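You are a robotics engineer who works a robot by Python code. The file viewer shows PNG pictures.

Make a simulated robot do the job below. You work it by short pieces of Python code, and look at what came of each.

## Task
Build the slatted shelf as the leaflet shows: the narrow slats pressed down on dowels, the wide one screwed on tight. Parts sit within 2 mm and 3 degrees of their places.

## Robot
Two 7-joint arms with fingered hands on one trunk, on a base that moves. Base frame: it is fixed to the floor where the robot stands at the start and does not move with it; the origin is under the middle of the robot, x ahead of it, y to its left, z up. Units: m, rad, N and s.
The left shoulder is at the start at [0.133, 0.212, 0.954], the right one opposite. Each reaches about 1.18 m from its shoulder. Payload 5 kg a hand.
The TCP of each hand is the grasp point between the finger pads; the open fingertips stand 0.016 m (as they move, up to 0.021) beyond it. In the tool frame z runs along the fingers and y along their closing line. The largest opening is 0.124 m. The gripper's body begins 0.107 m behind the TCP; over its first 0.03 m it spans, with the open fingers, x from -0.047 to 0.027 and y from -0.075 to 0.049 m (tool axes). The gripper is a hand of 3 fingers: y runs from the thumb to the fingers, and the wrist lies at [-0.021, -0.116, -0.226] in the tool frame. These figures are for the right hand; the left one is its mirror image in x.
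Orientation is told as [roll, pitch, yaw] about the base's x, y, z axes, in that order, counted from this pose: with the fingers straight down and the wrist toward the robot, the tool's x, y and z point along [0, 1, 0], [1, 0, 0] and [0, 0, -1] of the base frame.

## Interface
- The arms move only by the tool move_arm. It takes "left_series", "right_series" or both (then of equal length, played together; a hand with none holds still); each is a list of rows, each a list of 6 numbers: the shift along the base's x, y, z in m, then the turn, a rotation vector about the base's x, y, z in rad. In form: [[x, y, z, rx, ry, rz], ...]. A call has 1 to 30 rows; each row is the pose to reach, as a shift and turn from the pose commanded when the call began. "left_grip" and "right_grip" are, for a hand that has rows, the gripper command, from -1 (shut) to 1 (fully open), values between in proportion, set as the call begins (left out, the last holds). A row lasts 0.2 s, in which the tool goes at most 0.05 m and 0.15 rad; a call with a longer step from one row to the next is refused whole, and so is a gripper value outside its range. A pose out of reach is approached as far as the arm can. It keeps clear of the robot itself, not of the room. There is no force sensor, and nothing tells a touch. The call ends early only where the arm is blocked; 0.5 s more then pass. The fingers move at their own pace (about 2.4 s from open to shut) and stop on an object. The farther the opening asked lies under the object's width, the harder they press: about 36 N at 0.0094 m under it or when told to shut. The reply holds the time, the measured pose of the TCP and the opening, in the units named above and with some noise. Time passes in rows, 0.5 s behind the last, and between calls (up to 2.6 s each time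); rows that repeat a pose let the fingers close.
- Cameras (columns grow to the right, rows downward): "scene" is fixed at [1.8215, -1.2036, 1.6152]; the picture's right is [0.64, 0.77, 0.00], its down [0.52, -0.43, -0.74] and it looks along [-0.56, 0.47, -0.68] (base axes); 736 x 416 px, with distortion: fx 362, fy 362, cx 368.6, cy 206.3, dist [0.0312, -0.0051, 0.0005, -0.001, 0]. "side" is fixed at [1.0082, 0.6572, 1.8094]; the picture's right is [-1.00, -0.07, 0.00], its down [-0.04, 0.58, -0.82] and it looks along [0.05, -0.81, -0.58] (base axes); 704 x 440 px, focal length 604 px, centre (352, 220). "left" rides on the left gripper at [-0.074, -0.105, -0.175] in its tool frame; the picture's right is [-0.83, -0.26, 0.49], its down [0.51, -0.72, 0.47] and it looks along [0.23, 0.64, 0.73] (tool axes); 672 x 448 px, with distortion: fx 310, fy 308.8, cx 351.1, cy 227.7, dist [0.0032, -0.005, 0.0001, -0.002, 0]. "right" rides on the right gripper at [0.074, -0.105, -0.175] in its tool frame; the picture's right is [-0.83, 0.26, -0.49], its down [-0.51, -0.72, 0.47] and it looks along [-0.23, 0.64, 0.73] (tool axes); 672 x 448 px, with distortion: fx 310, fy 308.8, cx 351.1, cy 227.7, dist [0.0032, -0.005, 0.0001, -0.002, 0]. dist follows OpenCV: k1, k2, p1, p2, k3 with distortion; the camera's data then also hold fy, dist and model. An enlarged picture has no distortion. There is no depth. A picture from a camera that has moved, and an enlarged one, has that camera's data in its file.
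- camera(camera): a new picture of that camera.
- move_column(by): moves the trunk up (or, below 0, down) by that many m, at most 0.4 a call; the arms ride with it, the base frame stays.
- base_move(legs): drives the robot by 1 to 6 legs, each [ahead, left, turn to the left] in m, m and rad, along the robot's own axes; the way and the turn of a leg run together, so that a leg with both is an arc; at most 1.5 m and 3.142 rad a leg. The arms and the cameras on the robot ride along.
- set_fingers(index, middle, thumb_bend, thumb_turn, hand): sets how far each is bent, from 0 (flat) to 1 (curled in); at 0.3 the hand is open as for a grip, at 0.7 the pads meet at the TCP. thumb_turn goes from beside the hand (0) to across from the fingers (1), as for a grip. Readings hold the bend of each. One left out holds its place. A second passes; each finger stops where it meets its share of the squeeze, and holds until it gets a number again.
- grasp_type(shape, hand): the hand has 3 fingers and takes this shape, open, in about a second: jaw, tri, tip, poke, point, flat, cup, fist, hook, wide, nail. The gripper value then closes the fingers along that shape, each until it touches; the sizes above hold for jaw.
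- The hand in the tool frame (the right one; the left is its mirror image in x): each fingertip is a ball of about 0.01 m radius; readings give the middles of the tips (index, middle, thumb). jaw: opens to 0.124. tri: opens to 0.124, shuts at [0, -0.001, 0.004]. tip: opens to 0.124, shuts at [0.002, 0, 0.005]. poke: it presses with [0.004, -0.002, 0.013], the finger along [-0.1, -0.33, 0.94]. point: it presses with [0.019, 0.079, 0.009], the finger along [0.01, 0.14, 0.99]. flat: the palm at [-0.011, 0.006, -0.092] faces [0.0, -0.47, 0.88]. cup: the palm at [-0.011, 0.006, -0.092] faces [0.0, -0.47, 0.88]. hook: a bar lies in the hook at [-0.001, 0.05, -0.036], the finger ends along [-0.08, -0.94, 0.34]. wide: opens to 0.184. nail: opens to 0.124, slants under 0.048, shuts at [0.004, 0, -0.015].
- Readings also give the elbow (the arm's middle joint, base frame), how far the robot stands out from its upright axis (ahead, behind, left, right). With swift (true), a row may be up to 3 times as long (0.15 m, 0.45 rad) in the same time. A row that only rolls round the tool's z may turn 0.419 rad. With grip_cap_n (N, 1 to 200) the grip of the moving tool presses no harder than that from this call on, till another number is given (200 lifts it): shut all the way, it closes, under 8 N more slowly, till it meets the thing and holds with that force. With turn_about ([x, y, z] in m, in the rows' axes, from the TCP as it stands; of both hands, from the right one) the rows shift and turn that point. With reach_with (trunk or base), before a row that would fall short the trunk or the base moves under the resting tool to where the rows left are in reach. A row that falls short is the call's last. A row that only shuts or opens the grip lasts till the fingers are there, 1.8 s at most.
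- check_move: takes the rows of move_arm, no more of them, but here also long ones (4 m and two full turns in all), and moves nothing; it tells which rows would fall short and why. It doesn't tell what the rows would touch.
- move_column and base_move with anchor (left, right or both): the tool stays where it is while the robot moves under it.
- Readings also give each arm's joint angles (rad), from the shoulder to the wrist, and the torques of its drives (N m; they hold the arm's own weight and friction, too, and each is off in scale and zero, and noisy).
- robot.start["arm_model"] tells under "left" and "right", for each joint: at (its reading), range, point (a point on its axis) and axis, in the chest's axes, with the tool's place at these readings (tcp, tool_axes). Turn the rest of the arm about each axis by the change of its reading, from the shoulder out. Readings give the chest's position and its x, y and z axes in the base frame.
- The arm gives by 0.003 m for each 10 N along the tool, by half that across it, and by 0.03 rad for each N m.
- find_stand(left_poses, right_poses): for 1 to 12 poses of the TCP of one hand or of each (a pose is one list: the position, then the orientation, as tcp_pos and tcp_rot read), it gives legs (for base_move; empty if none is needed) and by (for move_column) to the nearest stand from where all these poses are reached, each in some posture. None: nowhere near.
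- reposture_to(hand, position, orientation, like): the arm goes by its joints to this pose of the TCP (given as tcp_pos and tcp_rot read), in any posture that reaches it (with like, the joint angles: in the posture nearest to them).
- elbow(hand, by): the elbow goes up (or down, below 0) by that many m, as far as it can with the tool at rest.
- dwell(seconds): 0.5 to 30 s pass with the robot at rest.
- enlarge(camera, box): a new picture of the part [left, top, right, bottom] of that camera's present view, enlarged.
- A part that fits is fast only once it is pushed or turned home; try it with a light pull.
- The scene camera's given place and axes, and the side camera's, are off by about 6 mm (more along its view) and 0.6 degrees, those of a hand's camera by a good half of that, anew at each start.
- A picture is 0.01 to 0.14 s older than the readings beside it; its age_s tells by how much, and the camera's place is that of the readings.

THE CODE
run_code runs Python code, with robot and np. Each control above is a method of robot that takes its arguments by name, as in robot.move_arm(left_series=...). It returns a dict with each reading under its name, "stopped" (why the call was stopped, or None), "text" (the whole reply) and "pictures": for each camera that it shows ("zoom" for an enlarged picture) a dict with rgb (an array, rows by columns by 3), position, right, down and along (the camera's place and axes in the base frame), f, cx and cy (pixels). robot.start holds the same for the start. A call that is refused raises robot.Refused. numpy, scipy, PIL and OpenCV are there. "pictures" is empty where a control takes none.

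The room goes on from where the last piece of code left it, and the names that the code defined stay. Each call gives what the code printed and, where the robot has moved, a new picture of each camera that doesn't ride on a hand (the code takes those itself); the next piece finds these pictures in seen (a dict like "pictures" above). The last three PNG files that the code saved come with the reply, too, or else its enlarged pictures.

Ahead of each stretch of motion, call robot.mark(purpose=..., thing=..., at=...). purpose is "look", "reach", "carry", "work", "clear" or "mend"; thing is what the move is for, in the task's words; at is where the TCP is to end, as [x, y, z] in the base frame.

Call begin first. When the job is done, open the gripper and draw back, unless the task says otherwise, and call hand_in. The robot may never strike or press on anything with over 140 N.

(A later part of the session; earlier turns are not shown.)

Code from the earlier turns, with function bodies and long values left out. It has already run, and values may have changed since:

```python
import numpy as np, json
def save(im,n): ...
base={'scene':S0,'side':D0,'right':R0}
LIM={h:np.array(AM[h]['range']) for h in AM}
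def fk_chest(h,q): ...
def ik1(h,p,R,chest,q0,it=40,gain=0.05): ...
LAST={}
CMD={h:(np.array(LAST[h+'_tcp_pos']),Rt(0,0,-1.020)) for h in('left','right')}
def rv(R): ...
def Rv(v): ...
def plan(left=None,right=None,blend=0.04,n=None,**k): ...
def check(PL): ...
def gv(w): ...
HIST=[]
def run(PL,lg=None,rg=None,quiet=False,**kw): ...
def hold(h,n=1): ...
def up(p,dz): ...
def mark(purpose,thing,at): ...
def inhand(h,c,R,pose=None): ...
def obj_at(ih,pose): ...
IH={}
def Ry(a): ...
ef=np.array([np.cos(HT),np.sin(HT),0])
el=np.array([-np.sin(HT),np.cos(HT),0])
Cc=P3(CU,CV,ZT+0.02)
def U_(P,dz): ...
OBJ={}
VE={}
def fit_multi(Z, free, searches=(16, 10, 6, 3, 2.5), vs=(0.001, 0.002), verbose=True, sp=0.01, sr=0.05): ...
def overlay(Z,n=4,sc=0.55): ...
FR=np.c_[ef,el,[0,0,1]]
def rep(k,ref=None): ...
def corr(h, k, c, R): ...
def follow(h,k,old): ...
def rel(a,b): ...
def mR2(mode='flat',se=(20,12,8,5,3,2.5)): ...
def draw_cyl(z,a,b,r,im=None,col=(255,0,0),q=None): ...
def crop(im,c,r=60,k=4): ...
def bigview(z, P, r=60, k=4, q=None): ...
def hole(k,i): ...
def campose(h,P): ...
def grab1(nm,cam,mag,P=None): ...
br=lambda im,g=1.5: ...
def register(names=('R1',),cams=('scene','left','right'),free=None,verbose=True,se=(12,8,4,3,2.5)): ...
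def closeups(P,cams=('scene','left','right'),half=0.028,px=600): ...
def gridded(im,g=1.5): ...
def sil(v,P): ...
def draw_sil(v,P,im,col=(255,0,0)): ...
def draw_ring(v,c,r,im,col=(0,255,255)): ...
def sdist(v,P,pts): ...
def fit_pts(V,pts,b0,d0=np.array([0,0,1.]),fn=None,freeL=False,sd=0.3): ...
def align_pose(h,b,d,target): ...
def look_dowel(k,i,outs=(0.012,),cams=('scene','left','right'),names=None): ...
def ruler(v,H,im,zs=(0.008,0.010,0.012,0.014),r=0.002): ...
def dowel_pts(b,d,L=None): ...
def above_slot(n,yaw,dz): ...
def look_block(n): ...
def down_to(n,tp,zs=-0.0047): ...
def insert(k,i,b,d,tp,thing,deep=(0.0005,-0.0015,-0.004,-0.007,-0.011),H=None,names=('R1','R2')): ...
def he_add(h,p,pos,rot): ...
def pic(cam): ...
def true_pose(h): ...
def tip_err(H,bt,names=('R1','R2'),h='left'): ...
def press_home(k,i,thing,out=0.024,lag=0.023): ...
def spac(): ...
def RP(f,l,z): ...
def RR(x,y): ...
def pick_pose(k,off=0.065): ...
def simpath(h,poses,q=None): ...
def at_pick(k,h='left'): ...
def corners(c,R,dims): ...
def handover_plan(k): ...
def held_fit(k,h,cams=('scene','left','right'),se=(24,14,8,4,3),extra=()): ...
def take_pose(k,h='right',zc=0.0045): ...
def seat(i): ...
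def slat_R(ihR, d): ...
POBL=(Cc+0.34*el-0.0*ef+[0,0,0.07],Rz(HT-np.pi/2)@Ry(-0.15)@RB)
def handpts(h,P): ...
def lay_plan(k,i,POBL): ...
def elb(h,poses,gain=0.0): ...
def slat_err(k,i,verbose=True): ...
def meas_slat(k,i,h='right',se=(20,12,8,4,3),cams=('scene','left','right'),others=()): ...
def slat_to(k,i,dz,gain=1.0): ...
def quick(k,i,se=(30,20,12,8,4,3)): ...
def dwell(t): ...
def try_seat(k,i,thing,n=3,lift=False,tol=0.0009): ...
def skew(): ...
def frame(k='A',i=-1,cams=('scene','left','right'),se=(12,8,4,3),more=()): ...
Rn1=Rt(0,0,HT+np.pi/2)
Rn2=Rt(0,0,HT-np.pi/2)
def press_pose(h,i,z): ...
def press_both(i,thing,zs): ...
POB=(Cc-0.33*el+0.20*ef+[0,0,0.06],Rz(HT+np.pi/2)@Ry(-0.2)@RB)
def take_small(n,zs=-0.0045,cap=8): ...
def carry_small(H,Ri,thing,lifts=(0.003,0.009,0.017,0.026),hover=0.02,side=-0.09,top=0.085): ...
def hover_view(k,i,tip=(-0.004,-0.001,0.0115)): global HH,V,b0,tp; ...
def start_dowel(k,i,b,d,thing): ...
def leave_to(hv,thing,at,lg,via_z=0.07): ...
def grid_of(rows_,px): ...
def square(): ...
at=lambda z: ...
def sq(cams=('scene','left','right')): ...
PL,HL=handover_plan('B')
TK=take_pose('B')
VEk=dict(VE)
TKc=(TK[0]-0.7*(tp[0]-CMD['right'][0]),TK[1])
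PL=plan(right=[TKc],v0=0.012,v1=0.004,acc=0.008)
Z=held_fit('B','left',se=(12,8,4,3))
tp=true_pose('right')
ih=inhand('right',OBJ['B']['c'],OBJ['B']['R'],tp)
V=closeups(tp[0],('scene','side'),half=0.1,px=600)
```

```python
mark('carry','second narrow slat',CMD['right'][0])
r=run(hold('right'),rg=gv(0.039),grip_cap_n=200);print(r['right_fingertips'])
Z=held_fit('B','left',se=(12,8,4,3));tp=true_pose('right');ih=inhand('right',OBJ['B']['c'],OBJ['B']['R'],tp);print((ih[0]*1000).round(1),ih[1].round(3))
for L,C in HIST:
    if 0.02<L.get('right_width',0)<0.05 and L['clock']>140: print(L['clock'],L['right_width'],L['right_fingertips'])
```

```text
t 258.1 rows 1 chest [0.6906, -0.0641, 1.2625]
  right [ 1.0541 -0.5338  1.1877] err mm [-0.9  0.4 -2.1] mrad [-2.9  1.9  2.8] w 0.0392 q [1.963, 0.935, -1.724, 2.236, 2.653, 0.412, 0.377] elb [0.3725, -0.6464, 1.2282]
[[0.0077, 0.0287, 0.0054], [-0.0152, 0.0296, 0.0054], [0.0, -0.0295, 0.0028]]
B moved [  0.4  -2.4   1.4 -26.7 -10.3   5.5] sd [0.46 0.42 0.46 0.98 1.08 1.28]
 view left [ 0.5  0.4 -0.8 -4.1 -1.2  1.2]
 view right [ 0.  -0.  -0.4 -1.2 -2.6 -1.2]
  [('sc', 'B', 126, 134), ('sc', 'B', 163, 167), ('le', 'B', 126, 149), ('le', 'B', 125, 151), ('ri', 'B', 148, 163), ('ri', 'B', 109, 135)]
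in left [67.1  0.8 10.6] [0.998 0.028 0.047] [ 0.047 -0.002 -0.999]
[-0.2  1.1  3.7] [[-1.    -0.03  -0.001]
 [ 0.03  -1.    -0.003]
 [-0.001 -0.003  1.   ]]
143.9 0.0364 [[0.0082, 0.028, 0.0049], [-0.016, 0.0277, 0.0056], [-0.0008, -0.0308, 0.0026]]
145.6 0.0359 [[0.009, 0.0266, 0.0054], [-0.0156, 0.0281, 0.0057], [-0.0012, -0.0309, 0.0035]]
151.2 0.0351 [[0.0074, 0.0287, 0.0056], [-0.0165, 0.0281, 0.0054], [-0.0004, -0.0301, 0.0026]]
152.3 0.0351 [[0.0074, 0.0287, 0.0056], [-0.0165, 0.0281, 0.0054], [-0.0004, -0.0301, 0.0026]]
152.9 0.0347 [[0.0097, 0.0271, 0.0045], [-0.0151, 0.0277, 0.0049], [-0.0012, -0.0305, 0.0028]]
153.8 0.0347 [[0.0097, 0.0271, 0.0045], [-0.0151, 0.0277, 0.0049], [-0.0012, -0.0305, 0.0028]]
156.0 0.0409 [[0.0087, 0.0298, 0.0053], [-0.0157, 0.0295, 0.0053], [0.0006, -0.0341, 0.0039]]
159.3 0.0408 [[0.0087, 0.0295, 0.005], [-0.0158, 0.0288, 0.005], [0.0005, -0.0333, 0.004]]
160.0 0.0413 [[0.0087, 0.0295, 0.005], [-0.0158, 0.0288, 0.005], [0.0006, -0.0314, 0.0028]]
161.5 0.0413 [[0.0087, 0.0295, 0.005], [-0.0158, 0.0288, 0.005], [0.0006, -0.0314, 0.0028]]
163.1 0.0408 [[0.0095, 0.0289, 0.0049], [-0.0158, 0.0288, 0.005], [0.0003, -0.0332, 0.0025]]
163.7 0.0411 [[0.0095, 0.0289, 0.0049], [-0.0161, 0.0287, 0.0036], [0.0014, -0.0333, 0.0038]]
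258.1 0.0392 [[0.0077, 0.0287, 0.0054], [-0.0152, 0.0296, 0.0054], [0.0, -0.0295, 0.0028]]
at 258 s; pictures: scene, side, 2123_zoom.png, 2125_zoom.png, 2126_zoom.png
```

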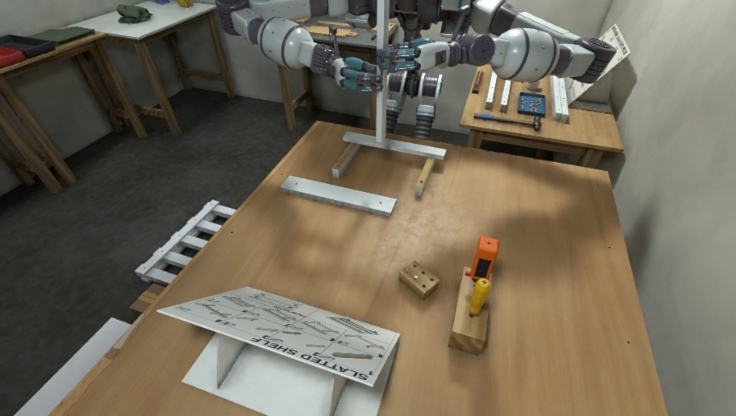

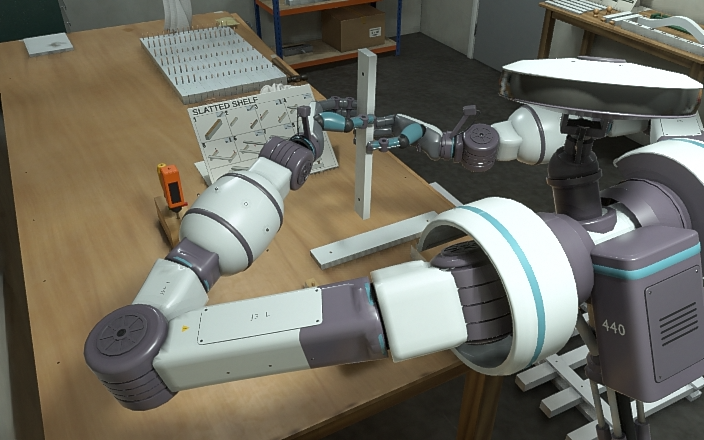

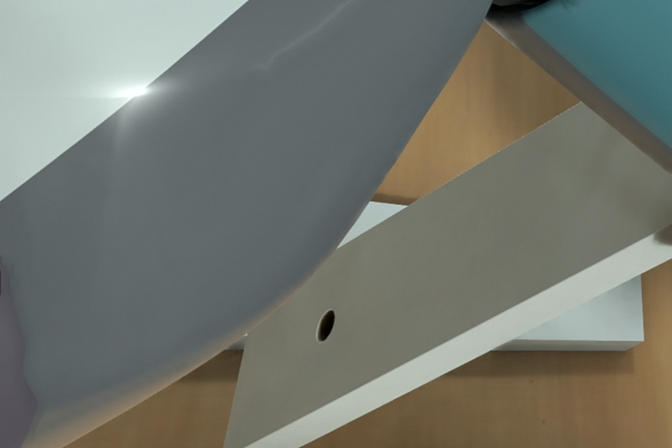

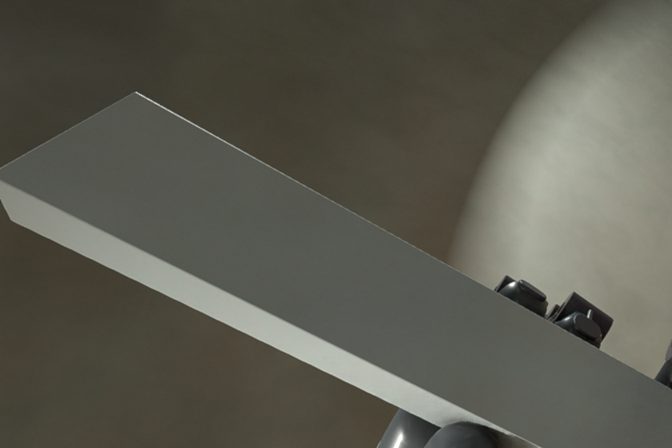

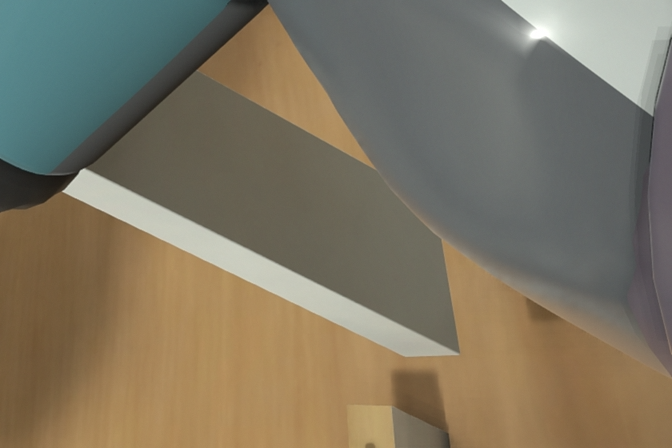

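```python
r=run(hold('left'),lg=gv(0.068))
IH['right']=ih;Z=held_fit('B','right',se=(20,12,8,4,3))
print('POBL',(FR.T@(POBL[0]-Cc)).round(3),(FR.T@POBL[1]).round(2));print('POB',(FR.T@(POB[0]-Cc)).round(3),(FR.T@POB[1]).round(2))
print('pressL',(FR.T@(press_pose('left',1,0.05)[0]-Cc)).round(3),(FR.T@Rn2).round(2),(FR.T@Rn1).round(2))
PL,T=lay_plan('B',1,POBL);print((FR.T@T[1]).round(2))
save(overlay(Z),'a')
```

```text
t 260.0 rows 1 chest [0.6906, -0.0641, 1.2625]
  left [ 1.0635 -0.5277  1.2558] err mm [ 0.3  0.6 -0.7] mrad [0.1 2.2 1.1] w 0.0663 q [1.485, 1.18, -0.962, 2.239, 1.248, -0.269, 1.766] elb [1.3468, 0.0961, 1.1679]
B moved [ -0.2   1.5   1.1   3.6   4.3 -15.9] sd [0.46 0.42 0.46 0.97 1.09 1.28]
 view left [ 0.9  0.4 -1.2 -3.5  0.1 -0.2]
 view right [ 0.6 -0.1 -0.1 -1.4 -1.9 -4.2]
  [('sc', 'B', 124, 128), ('sc', 'B', 162, 165), ('le', 'B', 143, 159), ('le', 'B', 117, 145), ('ri', 'B', 154, 170), ('ri', 'B', 111, 138)]
in right [-1.  -0.1  4.1] [-1.     0.027 -0.006] [-0.006  0.01   1.   ]
POBL [0.   0.34 0.07] [[ 1.    0.    0.  ]
 [ 0.   -0.99 -0.15]
 [ 0.    0.15 -0.99]]
POB [ 0.2  -0.33  0.06] [[-1.    0.    0.  ]
 [ 0.    0.98  0.2 ]
 [ 0.    0.2  -0.98]]
pressL [0.087 0.151 0.07 ] [[ 1.  0.  0.]
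 [ 0. -1.  0.]
 [ 0.  0. -1.]] [[-1.  0.  0.]
 [ 0.  1.  0.]
 [ 0.  0. -1.]]
21 rows: right hand would fall short: row 9, 10, 11, 12, 13, 14, 15, 16, 17, 18, 19, 20, 21 (row 9: joint 3, 5 at its end (1 is at the shoulder); short by 0.01 m and 0.122 rad; another posture of the arm reaches the last pose; with reach_with the robot looks for a place from which the rows are in reach)
left fingertips at the last pose, as now bent (base frame): [[1.248, -0.288, 0.888], [1.261, -0.308, 0.888], [1.328, -0.248, 0.876]]
right fingertips at the last pose, as now bent (base frame): [[1.066, -0.547, 0.864], [1.045, -0.56, 0.864], [1.028, -0.497, 0.865]]
low [0.98 0.97 0.96 0.95 0.95 0.94 0.94 0.94 0.95 0.95 0.96 0.96 0.96 0.95 0.95 0.94 0.93 0.91 0.89 0.87 0.86] 
left hand [0.05 0.06 0.09 0.11 0.13 0.14 0.14 0.14 0.14 0.14 0.15 0.15 0.14 0.13 0.13 0.13 0.14 0.14 0.14 0.14 0.13]
left [ 0.5749  1.0749 -0.0738  1.8206  1.8688 -1.5147 -1.2679] [[0.28 0.31 0.34 0.4  0.37 0.43 0.5  0.56 0.6  0.6  0.48 0.4  0.35 0.33 0.33 0.34 0.36 0.4  0.44 0.47 0.49]
 [1.18 1.19 1.19 1.18 1.15 1.11 1.07 1.05 1.03 1.02 1.02 1.02 1.02 1.02 1.02 1.02 1.03 1.03 1.03 1.03 1.03]]
right [ 2.2524  0.4699 -2.5656  2.1289  2.8623  0.8595 -0.39  ] [[0.22 0.21 0.17 0.11 0.07 0.04 0.02 0.   0.   0.   0.   0.   0.   0.   0.   0.   0.   0.   0.   0.   0.  ]
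 [1.25 1.28 1.32 1.37 1.42 1.46 1.51 1.52 1.52 1.52 1.52 1.52 1.51 1.49 1.47 1.44 1.4  1.36 1.34 1.33 1.32]]
[[ 0.03  1.   -0.01]
 [ 1.   -0.03  0.01]
 [ 0.01 -0.01 -1.  ]]
at 260 s; pictures: scene, side, a.png
```

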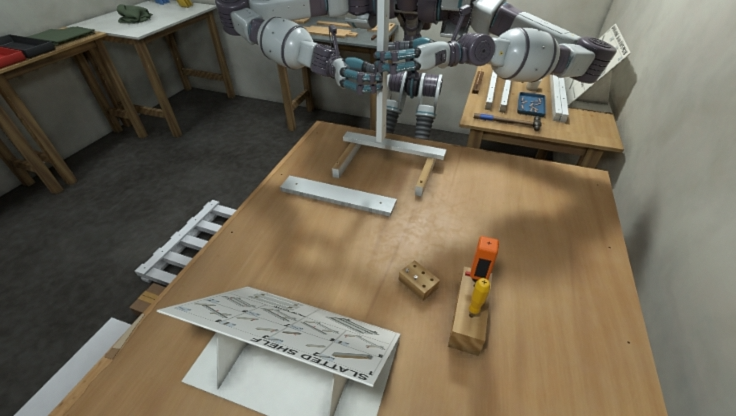

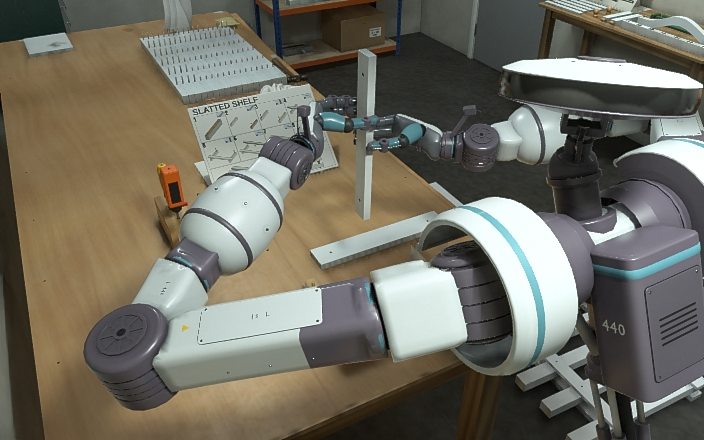

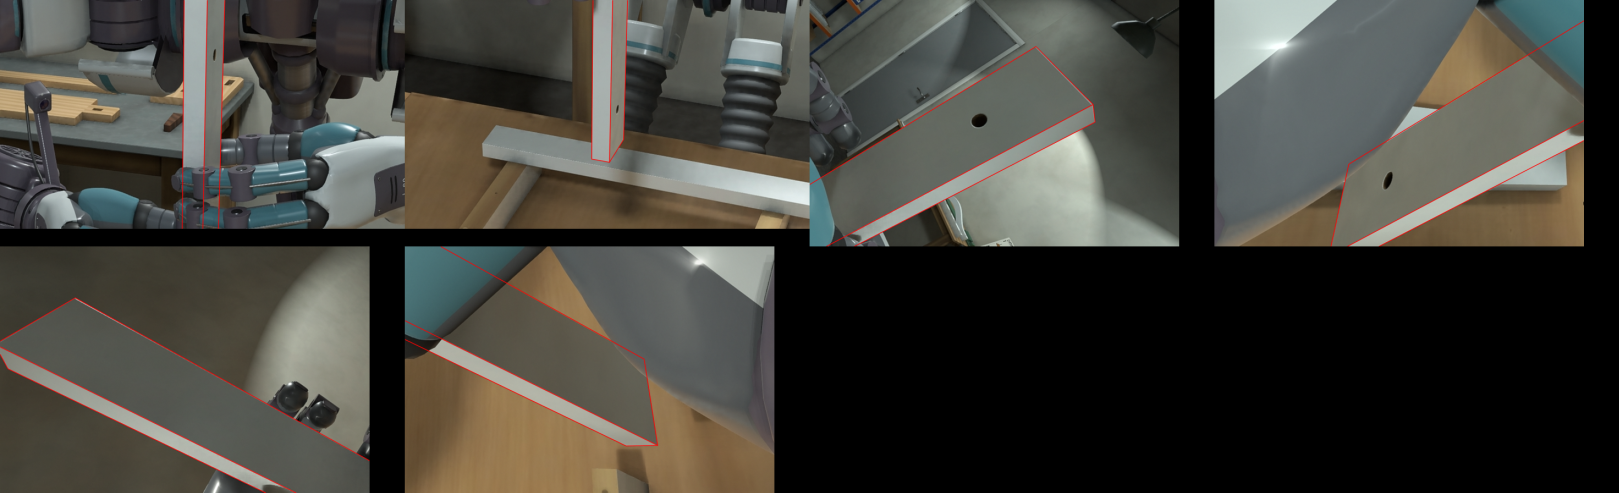

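```python
for L,C in HIST:
    if 130<L['clock']<175: print(L['clock'],L['right_joint angles'],L['right_elbow'],np.round(C['right'][0],3))
print(LIM['right'].T,LIM['left'].T);print(LAST['right_joint angles'])
```

```text
130.5 [0.778, 0.815, -0.243, 1.864, 1.623, -1.539, -1.049] [0.3021, -0.4872, 0.9515] [ 0.745 -0.664  0.871]
132.0 [0.778, 0.815, -0.243, 1.864, 1.623, -1.541, -1.049] [0.3021, -0.4872, 0.9515] [ 0.745 -0.664  0.871]
133.2 [0.778, 0.815, -0.243, 1.864, 1.623, -1.541, -1.049] [0.3021, -0.4872, 0.9515] [ 0.745 -0.664  0.871]
138.4 [0.838, 0.471, -0.262, 2.246, 1.079, -0.815, 1.382] [0.4465, -0.4661, 0.8707] [ 1.001 -0.565  1.192]
141.8 [1.299, 0.838, -0.942, 2.246, 0.469, -0.41, 2.307] [0.3725, -0.595, 1.0441] [ 1.051 -0.534  1.193]
143.9 [1.297, 0.838, -0.942, 2.246, 0.469, -0.408, 2.307] [0.3768, -0.5946, 1.0443] [ 1.051 -0.534  1.193]
145.6 [1.297, 0.838, -0.942, 2.246, 0.469, -0.41, 2.307] [0.3768, -0.5946, 1.0443] [ 1.051 -0.534  1.193]
151.2 [1.805, 0.379, -1.836, 2.398, 0.616, -1.805, 2.039] [0.6274, -0.6436, 1.1469] [ 0.955 -0.371  0.87 ]
152.3 [1.805, 0.391, -1.864, 2.393, 0.586, -1.765, 2.018] [0.6226, -0.6442, 1.1469] [ 0.955 -0.373  0.862]
152.9 [1.803, 0.387, -1.864, 2.389, 0.586, -1.765, 2.019] [0.6286, -0.6448, 1.1468] [ 0.955 -0.372  0.861]
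153.8 [1.791, 0.374, -1.852, 2.382, 0.6, -1.808, 2.053] [0.6309, -0.6435, 1.1363] [ 0.955 -0.372  0.862]
156.0 [1.792, 0.374, -1.852, 2.382, 0.6, -1.81, 2.051] [0.6291, -0.6434, 1.1397] [ 0.955 -0.372  0.862]
159.3 [1.801, 0.379, -1.861, 2.389, 0.585, -1.796, 2.025] [0.628, -0.6454, 1.1459] [ 0.955 -0.372  0.864]
160.0 [1.815, 0.382, -1.876, 2.402, 0.572, -1.775, 2.028] [0.6236, -0.6462, 1.1499] [ 0.955 -0.371  0.865]
161.5 [1.806, 0.384, -1.883, 2.395, 0.555, -1.766, 2.021] [0.6246, -0.6475, 1.1463] [ 0.955 -0.372  0.855]
163.1 [1.799, 0.38, -1.876, 2.393, 0.56, -1.782, 2.033] [0.6263, -0.6432, 1.1422] [ 0.955 -0.372  0.859]
163.7 [1.799, 0.386, -1.881, 2.395, 0.552, -1.766, 2.019] [0.6275, -0.6432, 1.1464] [ 0.955 -0.372  0.855]
165.2 [1.798, 0.387, -1.887, 2.391, 0.545, -1.763, 2.019] [0.6236, -0.6448, 1.142] [ 0.955 -0.372  0.855]
168.8 [2.002, 0.792, -1.997, 1.822, 1.958, -0.632, -0.852] [0.4368, -0.6632, 1.231] [ 0.928 -0.601  0.82 ]
169.5 [2.002, 0.784, -1.997, 1.82, 1.951, -0.628, -0.84] [0.4408, -0.6636, 1.2262] [ 0.932 -0.599  0.82 ]
169.9 [2.002, 0.782, -1.997, 1.822, 1.95, -0.627, -0.836] [0.4415, -0.6631, 1.2303] [ 0.933 -0.598  0.82 ]
170.6 [2.002, 0.78, -1.998, 1.822, 1.946, -0.625, -0.831] [0.4468, -0.6647, 1.2295] [ 0.934 -0.597  0.82 ]
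171.2 [2.002, 0.777, -1.997, 1.82, 1.946, -0.625, -0.829] [0.4432, -0.6634, 1.2301] [ 0.934 -0.597  0.82 ]
172.3 [1.984, 0.845, -1.983, 1.82, 1.979, -0.658, -0.913] [0.4124, -0.6577, 1.2285] [ 0.902 -0.617  0.82 ]
172.9 [1.984, 0.848, -1.983, 1.822, 1.979, -0.66, -0.915] [0.412, -0.6593, 1.2315] [ 0.901 -0.618  0.82 ]
173.4 [1.984, 0.85, -1.981, 1.82, 1.979, -0.661, -0.916] [0.4122, -0.6549, 1.2299] [ 0.9   -0.618  0.82 ]
173.9 [1.984, 0.853, -1.979, 1.82, 1.983, -0.665, -0.922] [0.4092, -0.6559, 1.2267] [ 0.899 -0.619  0.82 ]
[[-1.1519 -0.4014 -2.5656  0.0349 -2.8623 -2.0071 -3.002 ]
 [ 2.9671  2.5656  2.5656  2.5133  2.8623  2.0071  3.002 ]] [[-1.1519 -0.4014 -2.5656  0.0349 -2.8623 -2.0071 -3.002 ]
 [ 2.9671  2.5656  2.5656  2.5133  2.8623  2.0071  3.002 ]]
[1.963, 0.935, -1.724, 2.236, 2.653, 0.412, 0.377]
at 260 s; pictures: none, as the robot has not moved
```

```python
chn=lambda:(np.array(LAST['chest position']),np.array(LAST['chest axes']).T)
def fkw(h,q):
    pc,Rc=chn();p,R,pts,ax=fk_chest(h,np.array(q));return pc+Rc@p,Rc@R,pts@Rc.T+pc
q0=np.array(LAST['right_joint angles']);p,R,pts=fkw('right',q0);print((p-CMD['right'][0])*1000,rv(R@CMD['right'][1].T)*1000)
Th=U_(T,0.09)
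for seed in([1.805,0.379,-1.836,2.398,0.616,-1.805,2.039],[1.9,0.6,-1.9,2.2,0.8,-1.5,1.6]):
    q1,e,m,pts=ik1('right',*Th,chn(),seed,gain=0.0);print(q1.round(3),round(e,4),round(m,2),pts[3].round(2))
    q2,e,m,pts=ik1('right',*T,chn(),q1,gain=0.0);print(q2.round(3),round(e,4),round(m,2),pts[3].round(2))
for t in np.linspace(0,1,11):
    q=q0+t*(q1-q0);p,R,pts=fkw('right',q);c,Ro=obj_at(IH['right'],(p,R))
    print(round(t,1),q.round(2),'tcp',(FR.T@(p-Cc)).round(2),'ends',(FR.T@(c+0.2*Ro[:,0]-Cc)).round(2),(FR.T@(c-0.2*Ro[:,0]-Cc)).round(2),'z',(FR.T@R[:,2]).round(2))
```

```text
[-0.8137  0.2604 -1.8387] [-2.2652  1.3776  3.2998]
[ 1.98   0.478 -1.684  2.109  0.837 -1.552  1.714] 0.0 0.4 [ 0.59 -0.66  1.23]
[ 1.874  0.463 -1.777  2.058  0.687 -1.483  1.755] 0.0 0.46 [ 0.59 -0.66  1.18]
[ 2.003  0.475 -1.708  2.109  0.848 -1.535  1.729] 0.0 0.4 [ 0.59 -0.66  1.24]
[ 1.897  0.459 -1.8    2.058  0.697 -1.469  1.772] 0.0 0.46 [ 0.6  -0.66  1.19]
0.0 [ 1.96  0.94 -1.72  2.24  2.65  0.41  0.38] tcp [0.1  0.   0.37] ends [0.1  0.01 0.17] [0.1  0.   0.57] z [-0.    1.    0.02]
0.1 [ 1.97  0.89 -1.72  2.22  2.47  0.22  0.51] tcp [0.05 0.04 0.37] ends [0.05 0.04 0.16] [0.04 0.05 0.56] z [-0.23  0.97 -0.03]
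0.2 [ 1.97  0.84 -1.72  2.21  2.29  0.02  0.65] tcp [-0.    0.07  0.34] ends [0.01 0.05 0.14] [-0.02  0.1   0.54] z [-0.43  0.89 -0.13]
0.3 [ 1.97  0.8  -1.72  2.2   2.11 -0.17  0.78] tcp [-0.04  0.08  0.31] ends [-0.02  0.04  0.11] [-0.07  0.14  0.5 ] z [-0.56  0.78 -0.26]
0.4 [ 1.98  0.75 -1.72  2.19  1.93 -0.37  0.92] tcp [-0.07  0.08  0.26] ends [-0.04  0.01  0.08] [-0.1   0.17  0.44] z [-0.64  0.65 -0.4 ]
0.5 [ 1.98  0.71 -1.72  2.17  1.75 -0.56  1.05] tcp [-0.08  0.08  0.22] ends [-0.03 -0.04  0.06] [-0.12  0.19  0.37] z [-0.66  0.51 -0.55]
0.6 [ 1.99  0.66 -1.71  2.16  1.57 -0.76  1.19] tcp [-0.07  0.06  0.18] ends [-0.02 -0.08  0.05] [-0.13  0.21  0.3 ] z [-0.62  0.38 -0.69]
0.7 [ 1.99  0.61 -1.71  2.15  1.39 -0.95  1.32] tcp [-0.04  0.05  0.15] ends [ 0.01 -0.12  0.05] [-0.1   0.22  0.23] z [-0.52  0.26 -0.81]
0.8 [ 1.99  0.57 -1.71  2.13  1.21 -1.15  1.46] tcp [-0.    0.03  0.13] ends [ 0.04 -0.16  0.07] [-0.05  0.21  0.18] z [-0.39  0.16 -0.91]
0.9 [ 2.    0.52 -1.71  2.12  1.03 -1.34  1.59] tcp [0.04 0.01 0.13] ends [ 0.07 -0.19  0.1 ] [0.01 0.21 0.14] z [-0.21  0.07 -0.97]
1.0 [ 2.    0.48 -1.71  2.11  0.85 -1.54  1.73] tcp [ 0.09 -0.    0.14] ends [ 0.09 -0.2   0.14] [0.09 0.2  0.14] z [-0.01  0.01 -1.  ]
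at 260 s; pictures: none, as the robot has not moved
```

```python
def wrist_path(h,q0,q1,ppath,n=40):
    pc,Rc=chn();q=np.array(q0,float);out=[];qs=[]
    for t in np.linspace(0,1,n+1)[1:]:
        qq=q0+t*(q1-q0);q=q+(q1-q0)/n;q[4:]=qq[4:];pt=Rc.T@(ppath(t)-pc)
        for _ in range(8):
            pp,RR,pts,ax=fk_chest(h,q);J=np.cross(ax,pp-pts).T[:,:4];Jp=np.linalg.pinv(J);q[:4]+=Jp@(pt-pp)+0.3*(np.eye(4)-Jp@J)@(qq[:4]-q[:4])
        p,R,pts=fkw(h,q);out.append((p,R));qs.append(q.copy())
    return out,np.array(qs)
P=CMD['right'];Th=U_(T,0.075)
q1,e,m,pts=ik1('right',*Th,chn(),[1.98,0.478,-1.684,2.109,0.837,-1.552,1.714],gain=0.0)
pp=lambda t:P[0]+(Th[0]-P[0])*t**1.5+0.03*np.sin(np.pi*t)*(ef-0.5*el)
W_,qs=wrist_path('right',q0,q1,pp,12);print(qs.round(2))
Q=CMD['left'];POBL2=(POBL[0]+0.04*ef,POBL[1]);rl=rv(POBL2[1]@Q[1].T)
wl=[(Q[0]+0.16*el,Q[1]),(0.55*Q[0]+0.45*POBL2[0]+0.20*el+0.03*ef,Rv(0.55*rl)@Q[1]),U_(POBL2,0.05),POBL2]
PL=plan(left=wl,right=W_+[T],blend=0.06,v1=0.006)
PL['right']=[P]*2+PL['right'];PL['left']=PL['left']+[PL['left'][-1]]*2
check(PL);lo=[];dh=[]
for pose,pl_ in zip(PL['right'],PL['left']):
    c,R=obj_at(IH['right'],pose);pts=c+np.outer(np.linspace(-.2,.2,21),R[:,0]);lo.append(pts[:,2].min());dh.append(np.min(np.linalg.norm(pts[:,None]-handpts('left',pl_)[None],axis=2)))
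print('low',np.round(lo,2),'\nleft hand',np.round(dh,2))
for h in PL: print(h,elb(h,PL[h])[:,2:].T)
print(np.array([FR.T@(p-Cc) for p,R in PL['right']]).round(2).T)
```

```text
[[ 1.97  0.94 -1.72  2.17  2.5   0.25  0.49]
 [ 1.98  0.94 -1.7   2.1   2.35  0.09  0.6 ]
 [ 2.    0.93 -1.69  2.04  2.19 -0.08  0.71]
 [ 2.02  0.91 -1.67  2.    2.04 -0.24  0.83]
 [ 2.04  0.88 -1.66  1.97  1.89 -0.4   0.94]
 [ 2.06  0.84 -1.64  1.96  1.73 -0.56  1.05]
 [ 2.07  0.8  -1.63  1.96  1.58 -0.73  1.16]
 [ 2.07  0.74 -1.63  1.98  1.43 -0.89  1.27]
 [ 2.07  0.68 -1.63  2.01  1.27 -1.05  1.39]
 [ 2.05  0.62 -1.65  2.04  1.12 -1.22  1.5 ]
 [ 2.01  0.55 -1.67  2.08  0.96 -1.38  1.61]
 [ 1.96  0.48 -1.7   2.1   0.81 -1.54  1.72]]
23 rows: every row is in reach
left fingertips at the last pose, as now bent (base frame): [[1.269, -0.322, 0.888], [1.282, -0.342, 0.888], [1.349, -0.283, 0.876]]
right fingertips at the last pose, as now bent (base frame): [[1.066, -0.547, 0.864], [1.045, -0.56, 0.864], [1.028, -0.497, 0.865]]
low [0.99 0.99 0.99 0.98 0.97 0.97 0.96 0.95 0.95 0.94 0.94 0.94 0.95 0.95 0.95 0.95 0.95 0.95 0.94 0.92 0.89 0.87 0.86] 
left hand [0.05 0.07 0.11 0.15 0.18 0.2  0.21 0.22 0.22 0.22 0.22 0.22 0.2  0.18 0.15 0.13 0.12 0.11 0.11 0.11 0.11 0.11 0.11]
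left [[1.18 1.19 1.19 1.19 1.18 1.17 1.15 1.14 1.13 1.12 1.12 1.11 1.11 1.11 1.11 1.11 1.11 1.11 1.11 1.1  1.1  1.1  1.1 ]
 [0.28 0.31 0.34 0.39 0.22 0.2  0.21 0.25 0.29 0.34 0.39 0.44 0.5  0.52 0.51 0.52 0.54 0.57 0.61 0.63 0.64 0.64 0.64]]
right [[1.23 1.23 1.23 1.22 1.23 1.25 1.28 1.32 1.35 1.4  1.44 1.48 1.52 1.55 1.56 1.56 1.56 1.56 1.54 1.52 1.5  1.48 1.47]
 [0.2  0.2  0.24 0.29 0.31 0.31 0.32 0.33 0.36 0.37 0.26 0.15 0.04 0.   0.   0.   0.01 0.04 0.06 0.05 0.04 0.03 0.03]]
[[ 0.1   0.1   0.1   0.11  0.11  0.12  0.12  0.13  0.13  0.13  0.13  0.12  0.12  0.12  0.12  0.11  0.1   0.1   0.09  0.09  0.09  0.09  0.09]
 [ 0.    0.    0.   -0.   -0.01 -0.01 -0.01 -0.01 -0.01 -0.01 -0.01 -0.01 -0.01 -0.01 -0.01 -0.01 -0.01 -0.01 -0.   -0.   -0.   -0.   -0.  ]
 [ 0.37  0.37  0.37  0.37  0.36  0.35  0.33  0.32  0.31  0.3   0.28  0.27  0.25  0.24  0.22  0.2   0.18  0.16  0.14  0.1   0.08  0.06  0.05]]
at 260 s; pictures: scene, side
```

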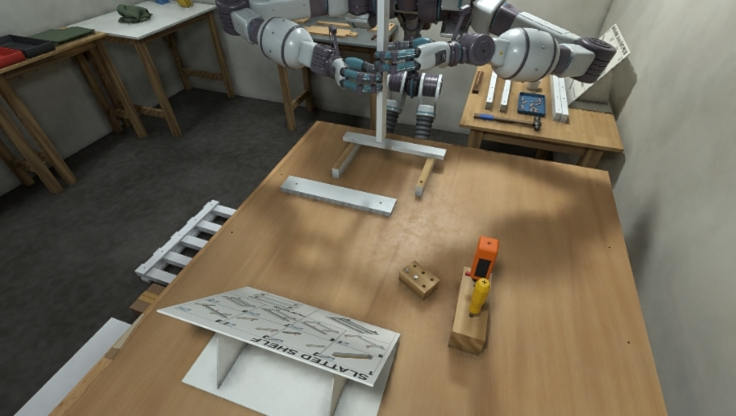

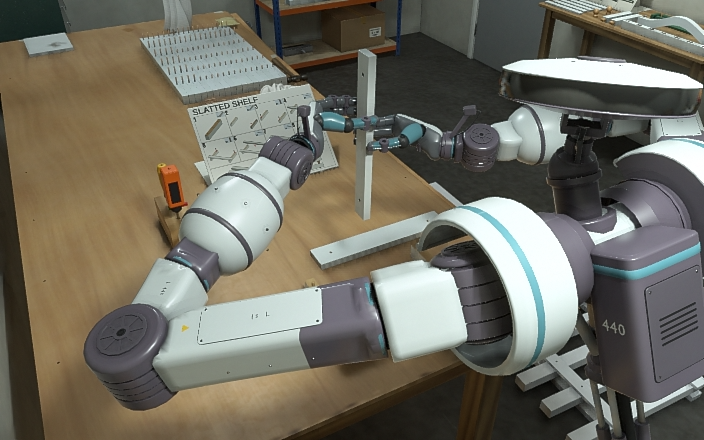

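```python
def wrist_path2(h,q0,q1,wfun,ppath,n=14):
    pc,Rc=chn();q=np.array(q0,float);out=[];qs=[]
    for t in np.linspace(0,1,n+1)[1:]:
        qq=q0+t*(q1-q0);q=q+(q1-q0)/n;q[4:]=q0[4:]+wfun(t)*(q1-q0)[4:];pt=Rc.T@(ppath(t)-pc)
        for _ in range(8):
            pp_,RR_,pts,ax=fk_chest(h,q);J=np.cross(ax,pp_-pts).T[:,:4];Jp=np.linalg.pinv(J);q[:4]+=Jp@(pt-pp_)+0.3*(np.eye(4)-Jp@J)@(qq[:4]-q[:4])
        p,R,pts=fkw(h,q);out.append((p,R));qs.append(q.copy())
    return out,np.array(qs)
def simq(h,poses,gain=0.0,q=None):
    q=np.array(LAST[h+'_joint angles']) if q is None else q;o=[]
    for p,R in poses:
        q,e,m,pts=ik1(h,p,R,chn(),q,it=10,gain=gain);o.append(np.r_[q,e,pts[3][2]])
    return np.array(o).round(2)
for a,b_ in((1.0,1.0),(0.8,1.5),(0.7,2.0)):
    W_,qs=wrist_path2('right',q0,q1,lambda t:np.array([t**b_,t**a,t**b_]),pp)
    PL=plan(left=wl,right=W_+[T],blend=0.06,v1=0.006)
    print(a,b_,len(PL['right']));print(simq('right',PL['right'])[::2])
    print(np.array([FR.T@R[:,2] for p,R in PL['right']]).round(2).T[:,::2])
```

```text
1.0 1.0 21
[[ 1.95  0.94 -1.7   2.21  2.62  0.34  0.39  0.    1.23]
 [ 1.95  0.94 -1.67  2.11  2.55  0.09  0.39  0.    1.23]
 [ 2.13  0.91 -1.83  2.02  2.54 -0.1   0.38  0.    1.28]
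 [ 2.36  0.82 -2.07  1.97  2.5  -0.19  0.45  0.    1.35]
 [ 2.57  0.67 -2.31  1.96  2.45 -0.21  0.56  0.    1.44]
 [ 2.75  0.45 -2.52  1.97  2.42 -0.16  0.68  0.    1.52]
 [ 2.8   0.3  -2.57  2.01  1.67 -0.22  1.48  0.    1.56]
 [ 2.8   0.17 -2.55  2.05  1.25 -0.42  1.97  0.    1.56]
 [ 2.73  0.05 -2.51  2.1   1.07 -0.71  2.26  0.    1.54]
 [ 2.62  0.   -2.53  2.08  0.94 -0.81  2.39  0.    1.5 ]
 [ 2.56 -0.01 -2.54  2.06  0.89 -0.83  2.42  0.    1.47]]
[[-0.04 -0.17 -0.28 -0.33 -0.35 -0.32 -0.27 -0.17 -0.04 -0.01 -0.01]
 [ 1.    0.98  0.91  0.81  0.68  0.52  0.35  0.19  0.04  0.01  0.01]
 [-0.   -0.11 -0.29 -0.48 -0.65 -0.79 -0.9  -0.97 -1.   -1.   -1.  ]]
0.8 1.5 21
[[ 1.98  0.94 -1.72  2.21  2.65  0.33  0.38  0.    1.23]
 [ 1.99  0.94 -1.7   2.1   2.61  0.04  0.4   0.    1.24]
 [ 2.1   0.89 -1.78  1.97  2.6  -0.24  0.39  0.    1.27]
 [ 2.27  0.81 -1.94  1.89  2.53 -0.41  0.46  0.    1.33]
 [ 2.43  0.7  -2.11  1.85  2.42 -0.49  0.58  0.    1.39]
 [ 2.58  0.55 -2.29  1.86  2.31 -0.5   0.73  0.    1.46]
 [ 2.74  0.33 -2.49  1.9   2.18 -0.41  0.96  0.    1.53]
 [ 2.8   0.14 -2.57  1.98  1.7  -0.4   1.54  0.    1.57]
 [ 2.79 -0.   -2.57  2.07  1.16 -0.59  2.2   0.    1.56]
 [ 2.66 -0.05 -2.57  2.08  0.95 -0.76  2.43  0.    1.51]
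 [ 2.58 -0.04 -2.57  2.06  0.89 -0.8   2.45  0.    1.48]]
[[-0.05 -0.21 -0.36 -0.45 -0.49 -0.47 -0.4  -0.27 -0.09 -0.01 -0.01]
 [ 1.    0.97  0.89  0.77  0.63  0.46  0.29  0.14  0.03  0.01  0.01]
 [-0.01 -0.11 -0.27 -0.44 -0.61 -0.75 -0.87 -0.95 -1.   -1.   -1.  ]]
0.7 2.0 21
[[ 1.98  0.94 -1.72  2.21  2.65  0.33  0.38  0.    1.23]
 [ 2.    0.93 -1.69  2.08  2.62 -0.    0.4   0.    1.24]
 [ 2.06  0.88 -1.72  1.93  2.61 -0.33  0.4   0.    1.26]
 [ 2.19  0.8  -1.85  1.81  2.55 -0.56  0.45  0.    1.3 ]
 [ 2.32  0.69 -1.99  1.76  2.44 -0.68  0.56  0.    1.35]
 [ 2.46  0.57 -2.15  1.76  2.3  -0.71  0.71  0.    1.41]
 [ 2.6   0.4  -2.32  1.82  2.13 -0.66  0.94  0.    1.48]
 [ 2.76  0.16 -2.52  1.92  1.9  -0.5   1.32  0.    1.55]
 [ 2.79  0.   -2.56  2.04  1.29 -0.56  2.06  0.    1.56]
 [ 2.67 -0.05 -2.57  2.08  0.95 -0.76  2.43  0.    1.52]
 [ 2.58 -0.04 -2.57  2.06  0.89 -0.8   2.45  0.    1.48]]
[[-0.05 -0.23 -0.42 -0.54 -0.59 -0.58 -0.5  -0.35 -0.13 -0.01 -0.01]
 [ 1.    0.97  0.87  0.74  0.58  0.41  0.24  0.1   0.02  0.01  0.01]
 [-0.01 -0.11 -0.25 -0.4  -0.56 -0.7  -0.83 -0.93 -0.99 -1.   -1.  ]]
at 260 s; pictures: none, as the robot has not moved
```

```python
W_,qs=wrist_path2('right',q0,q1,lambda t:np.array([t**1.3,t**0.85,t**1.3]),pp)
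PL=plan(left=wl,right=W_+[T],blend=0.06,v1=0.006)
PL['right']=[P]*2+PL['right'];PL['left']=PL['left']+[PL['left'][-1]]*2
c=check(PL);lo=[];dh=[]
for pose,pl_ in zip(PL['right'],PL['left']):
    c_,R=obj_at(IH['right'],pose);pts=c_+np.outer(np.linspace(-.2,.2,21),R[:,0]);lo.append(pts[:,2].min());dh.append(np.min(np.linalg.norm(pts[:,None]-handpts('left',pl_)[None],axis=2)))
print('low',np.round(lo,2),'\nleft hand',np.round(dh,2))
if 'every row' in c['text']:
    mark('carry','second narrow slat',T[0]);r=run(PL)
    Z,e=meas_slat('B',1);print(IH['right'][0]*1000,IH['right'][1].round(3));save(overlay(Z),'a')
```

```text
23 rows: every row is in reach
left fingertips at the last pose, as now bent (base frame): [[1.269, -0.322, 0.888], [1.282, -0.342, 0.888], [1.349, -0.283, 0.876]]
right fingertips at the last pose, as now bent (base frame): [[1.066, -0.547, 0.864], [1.045, -0.56, 0.864], [1.028, -0.497, 0.865]]
low [0.99 0.99 0.99 0.98 0.98 0.97 0.96 0.95 0.95 0.95 0.95 0.95 0.95 0.95 0.96 0.96 0.96 0.96 0.95 0.92 0.89 0.87 0.86] 
left hand [0.05 0.07 0.11 0.15 0.18 0.2  0.21 0.22 0.22 0.22 0.22 0.21 0.2  0.18 0.15 0.13 0.12 0.11 0.11 0.11 0.11 0.11 0.11]
t 265.4 rows 23 chest [0.6907, -0.0644, 1.2616]
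  left [ 1.3097 -0.3062  0.8843] err mm [-1.7 -0.3 -1.3] mrad [-0.4  4.4 -0.6] w 0.0665 q [0.778, 1.121, -0.311, 1.726, 1.927, -1.454, -1.302] elb [1.2975, 0.1677, 1.0583]
  right [ 1.044  -0.5282  0.8692] err mm [-0.6 -2.3  0.5] mrad [0.9 1.4 3.5] w 0.0407 q [2.302, 0.283, -2.232, 2.058, 0.855, -1.152, 2.089] elb [0.6692, -0.6348, 1.3605]
B moved [  0.6   0.1  -0.5  -5.3  12.5 -24.2] sd [0.1  0.11 0.08 1.33 0.9  0.55]
R1 moved [-0.3  0.3 -0.   0.  -0.  -0.6] sd [ 0.08  0.11 10.   50.   50.    0.61]
R2 moved [-0.1  0.2 -0.  -0.   0.  -0.5] sd [ 0.1   0.15 10.   50.   50.    0.53]
 view left [ 1.3 -0.6 -0.8 -1.1  1.4 -0.6]
 view right [ 0.7  2.1 -0.4 -0.7 -0.4  0.2]
  [('sc', 'B', 200, 230), ('sc', 'B', 199, 221), ('sc', 'R1', 166, 173), ('sc', 'R1', 164, 175), ('sc', 'R2', 146, 159), ('sc', 'R2', 155, 175), ('le', 'B', 65, 75), ('le', 'B', 78, 103), ('le', 'R1', 54, 61), ('le', 'R1', 78, 87), ('le', 'R2', 89, 93), ('le', 'R2', 75, 90), ('ri', 'B', 183, 183), ('ri', 'B', 109, 140), ('ri', 'R1', 45, 47), ('ri', 'R2', 64, 65)]
near 309.99 far 309.09
hole mouth minus rail hole (fwd,left,up mm): right [-1.06 -1.58 22.18] left [ 5.17 -0.81 17.78] roll 3.8
[-0.3053  0.4251  5.176 ] [[-1.    -0.004 -0.022]
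 [ 0.004 -1.     0.008]
 [-0.022  0.008  1.   ]]
at 265 s; pictures: scene, side, a.png
```

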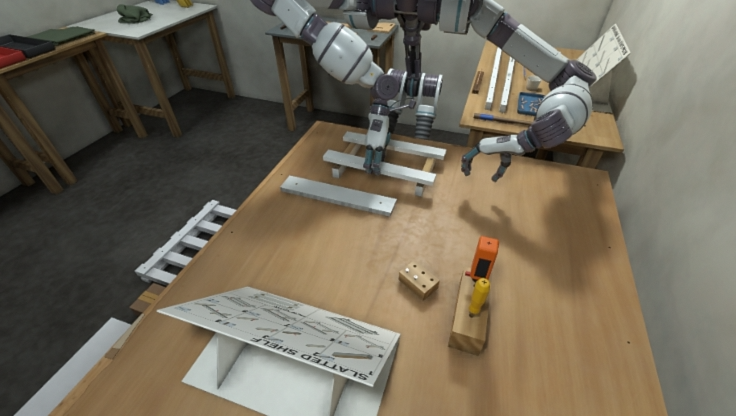

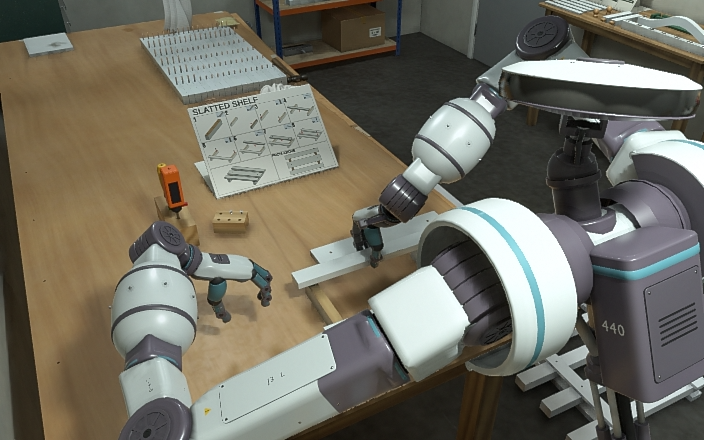

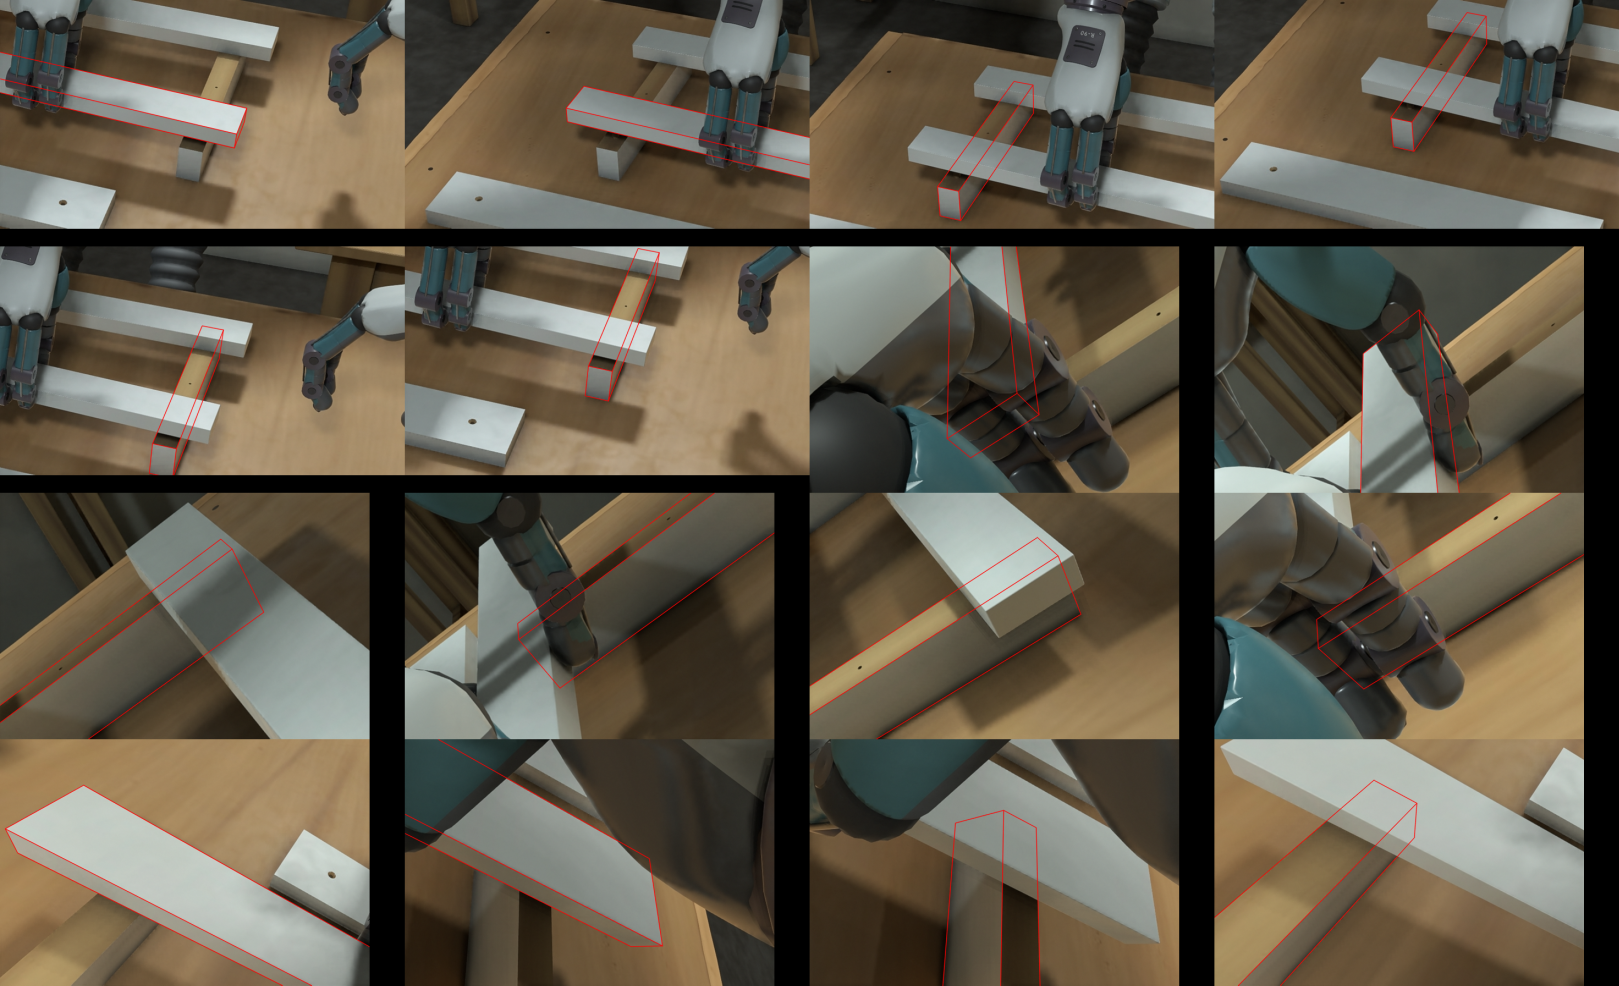

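```python
mark('carry','second narrow slat',up(seat(1)[0],0.015))
ok,Z,e=try_seat('B',1,'second narrow slat',n=3,tol=0.00095);print(ok);save(overlay(Z),'a')
```

```text
in-hand yaw,pitch [ 24.4 -28.2] hole mouth minus rail hole (fwd,left,up mm): right [ 1.97 -0.67 12.28] left [-2.27  0.25 10.37] roll 13.5
in-hand yaw,pitch [22.4 -0.4] hole mouth minus rail hole (fwd,left,up mm): right [0.15 0.08 6.76] left [-0.87  1.05 15.1 ] roll -6.5
in-hand yaw,pitch [24.9 27.5] hole mouth minus rail hole (fwd,left,up mm): right [0.39 0.27 6.79] left [-0.68  1.53 16.6 ] roll -4.7
False
at 269 s; pictures: scene, side, a.png
```

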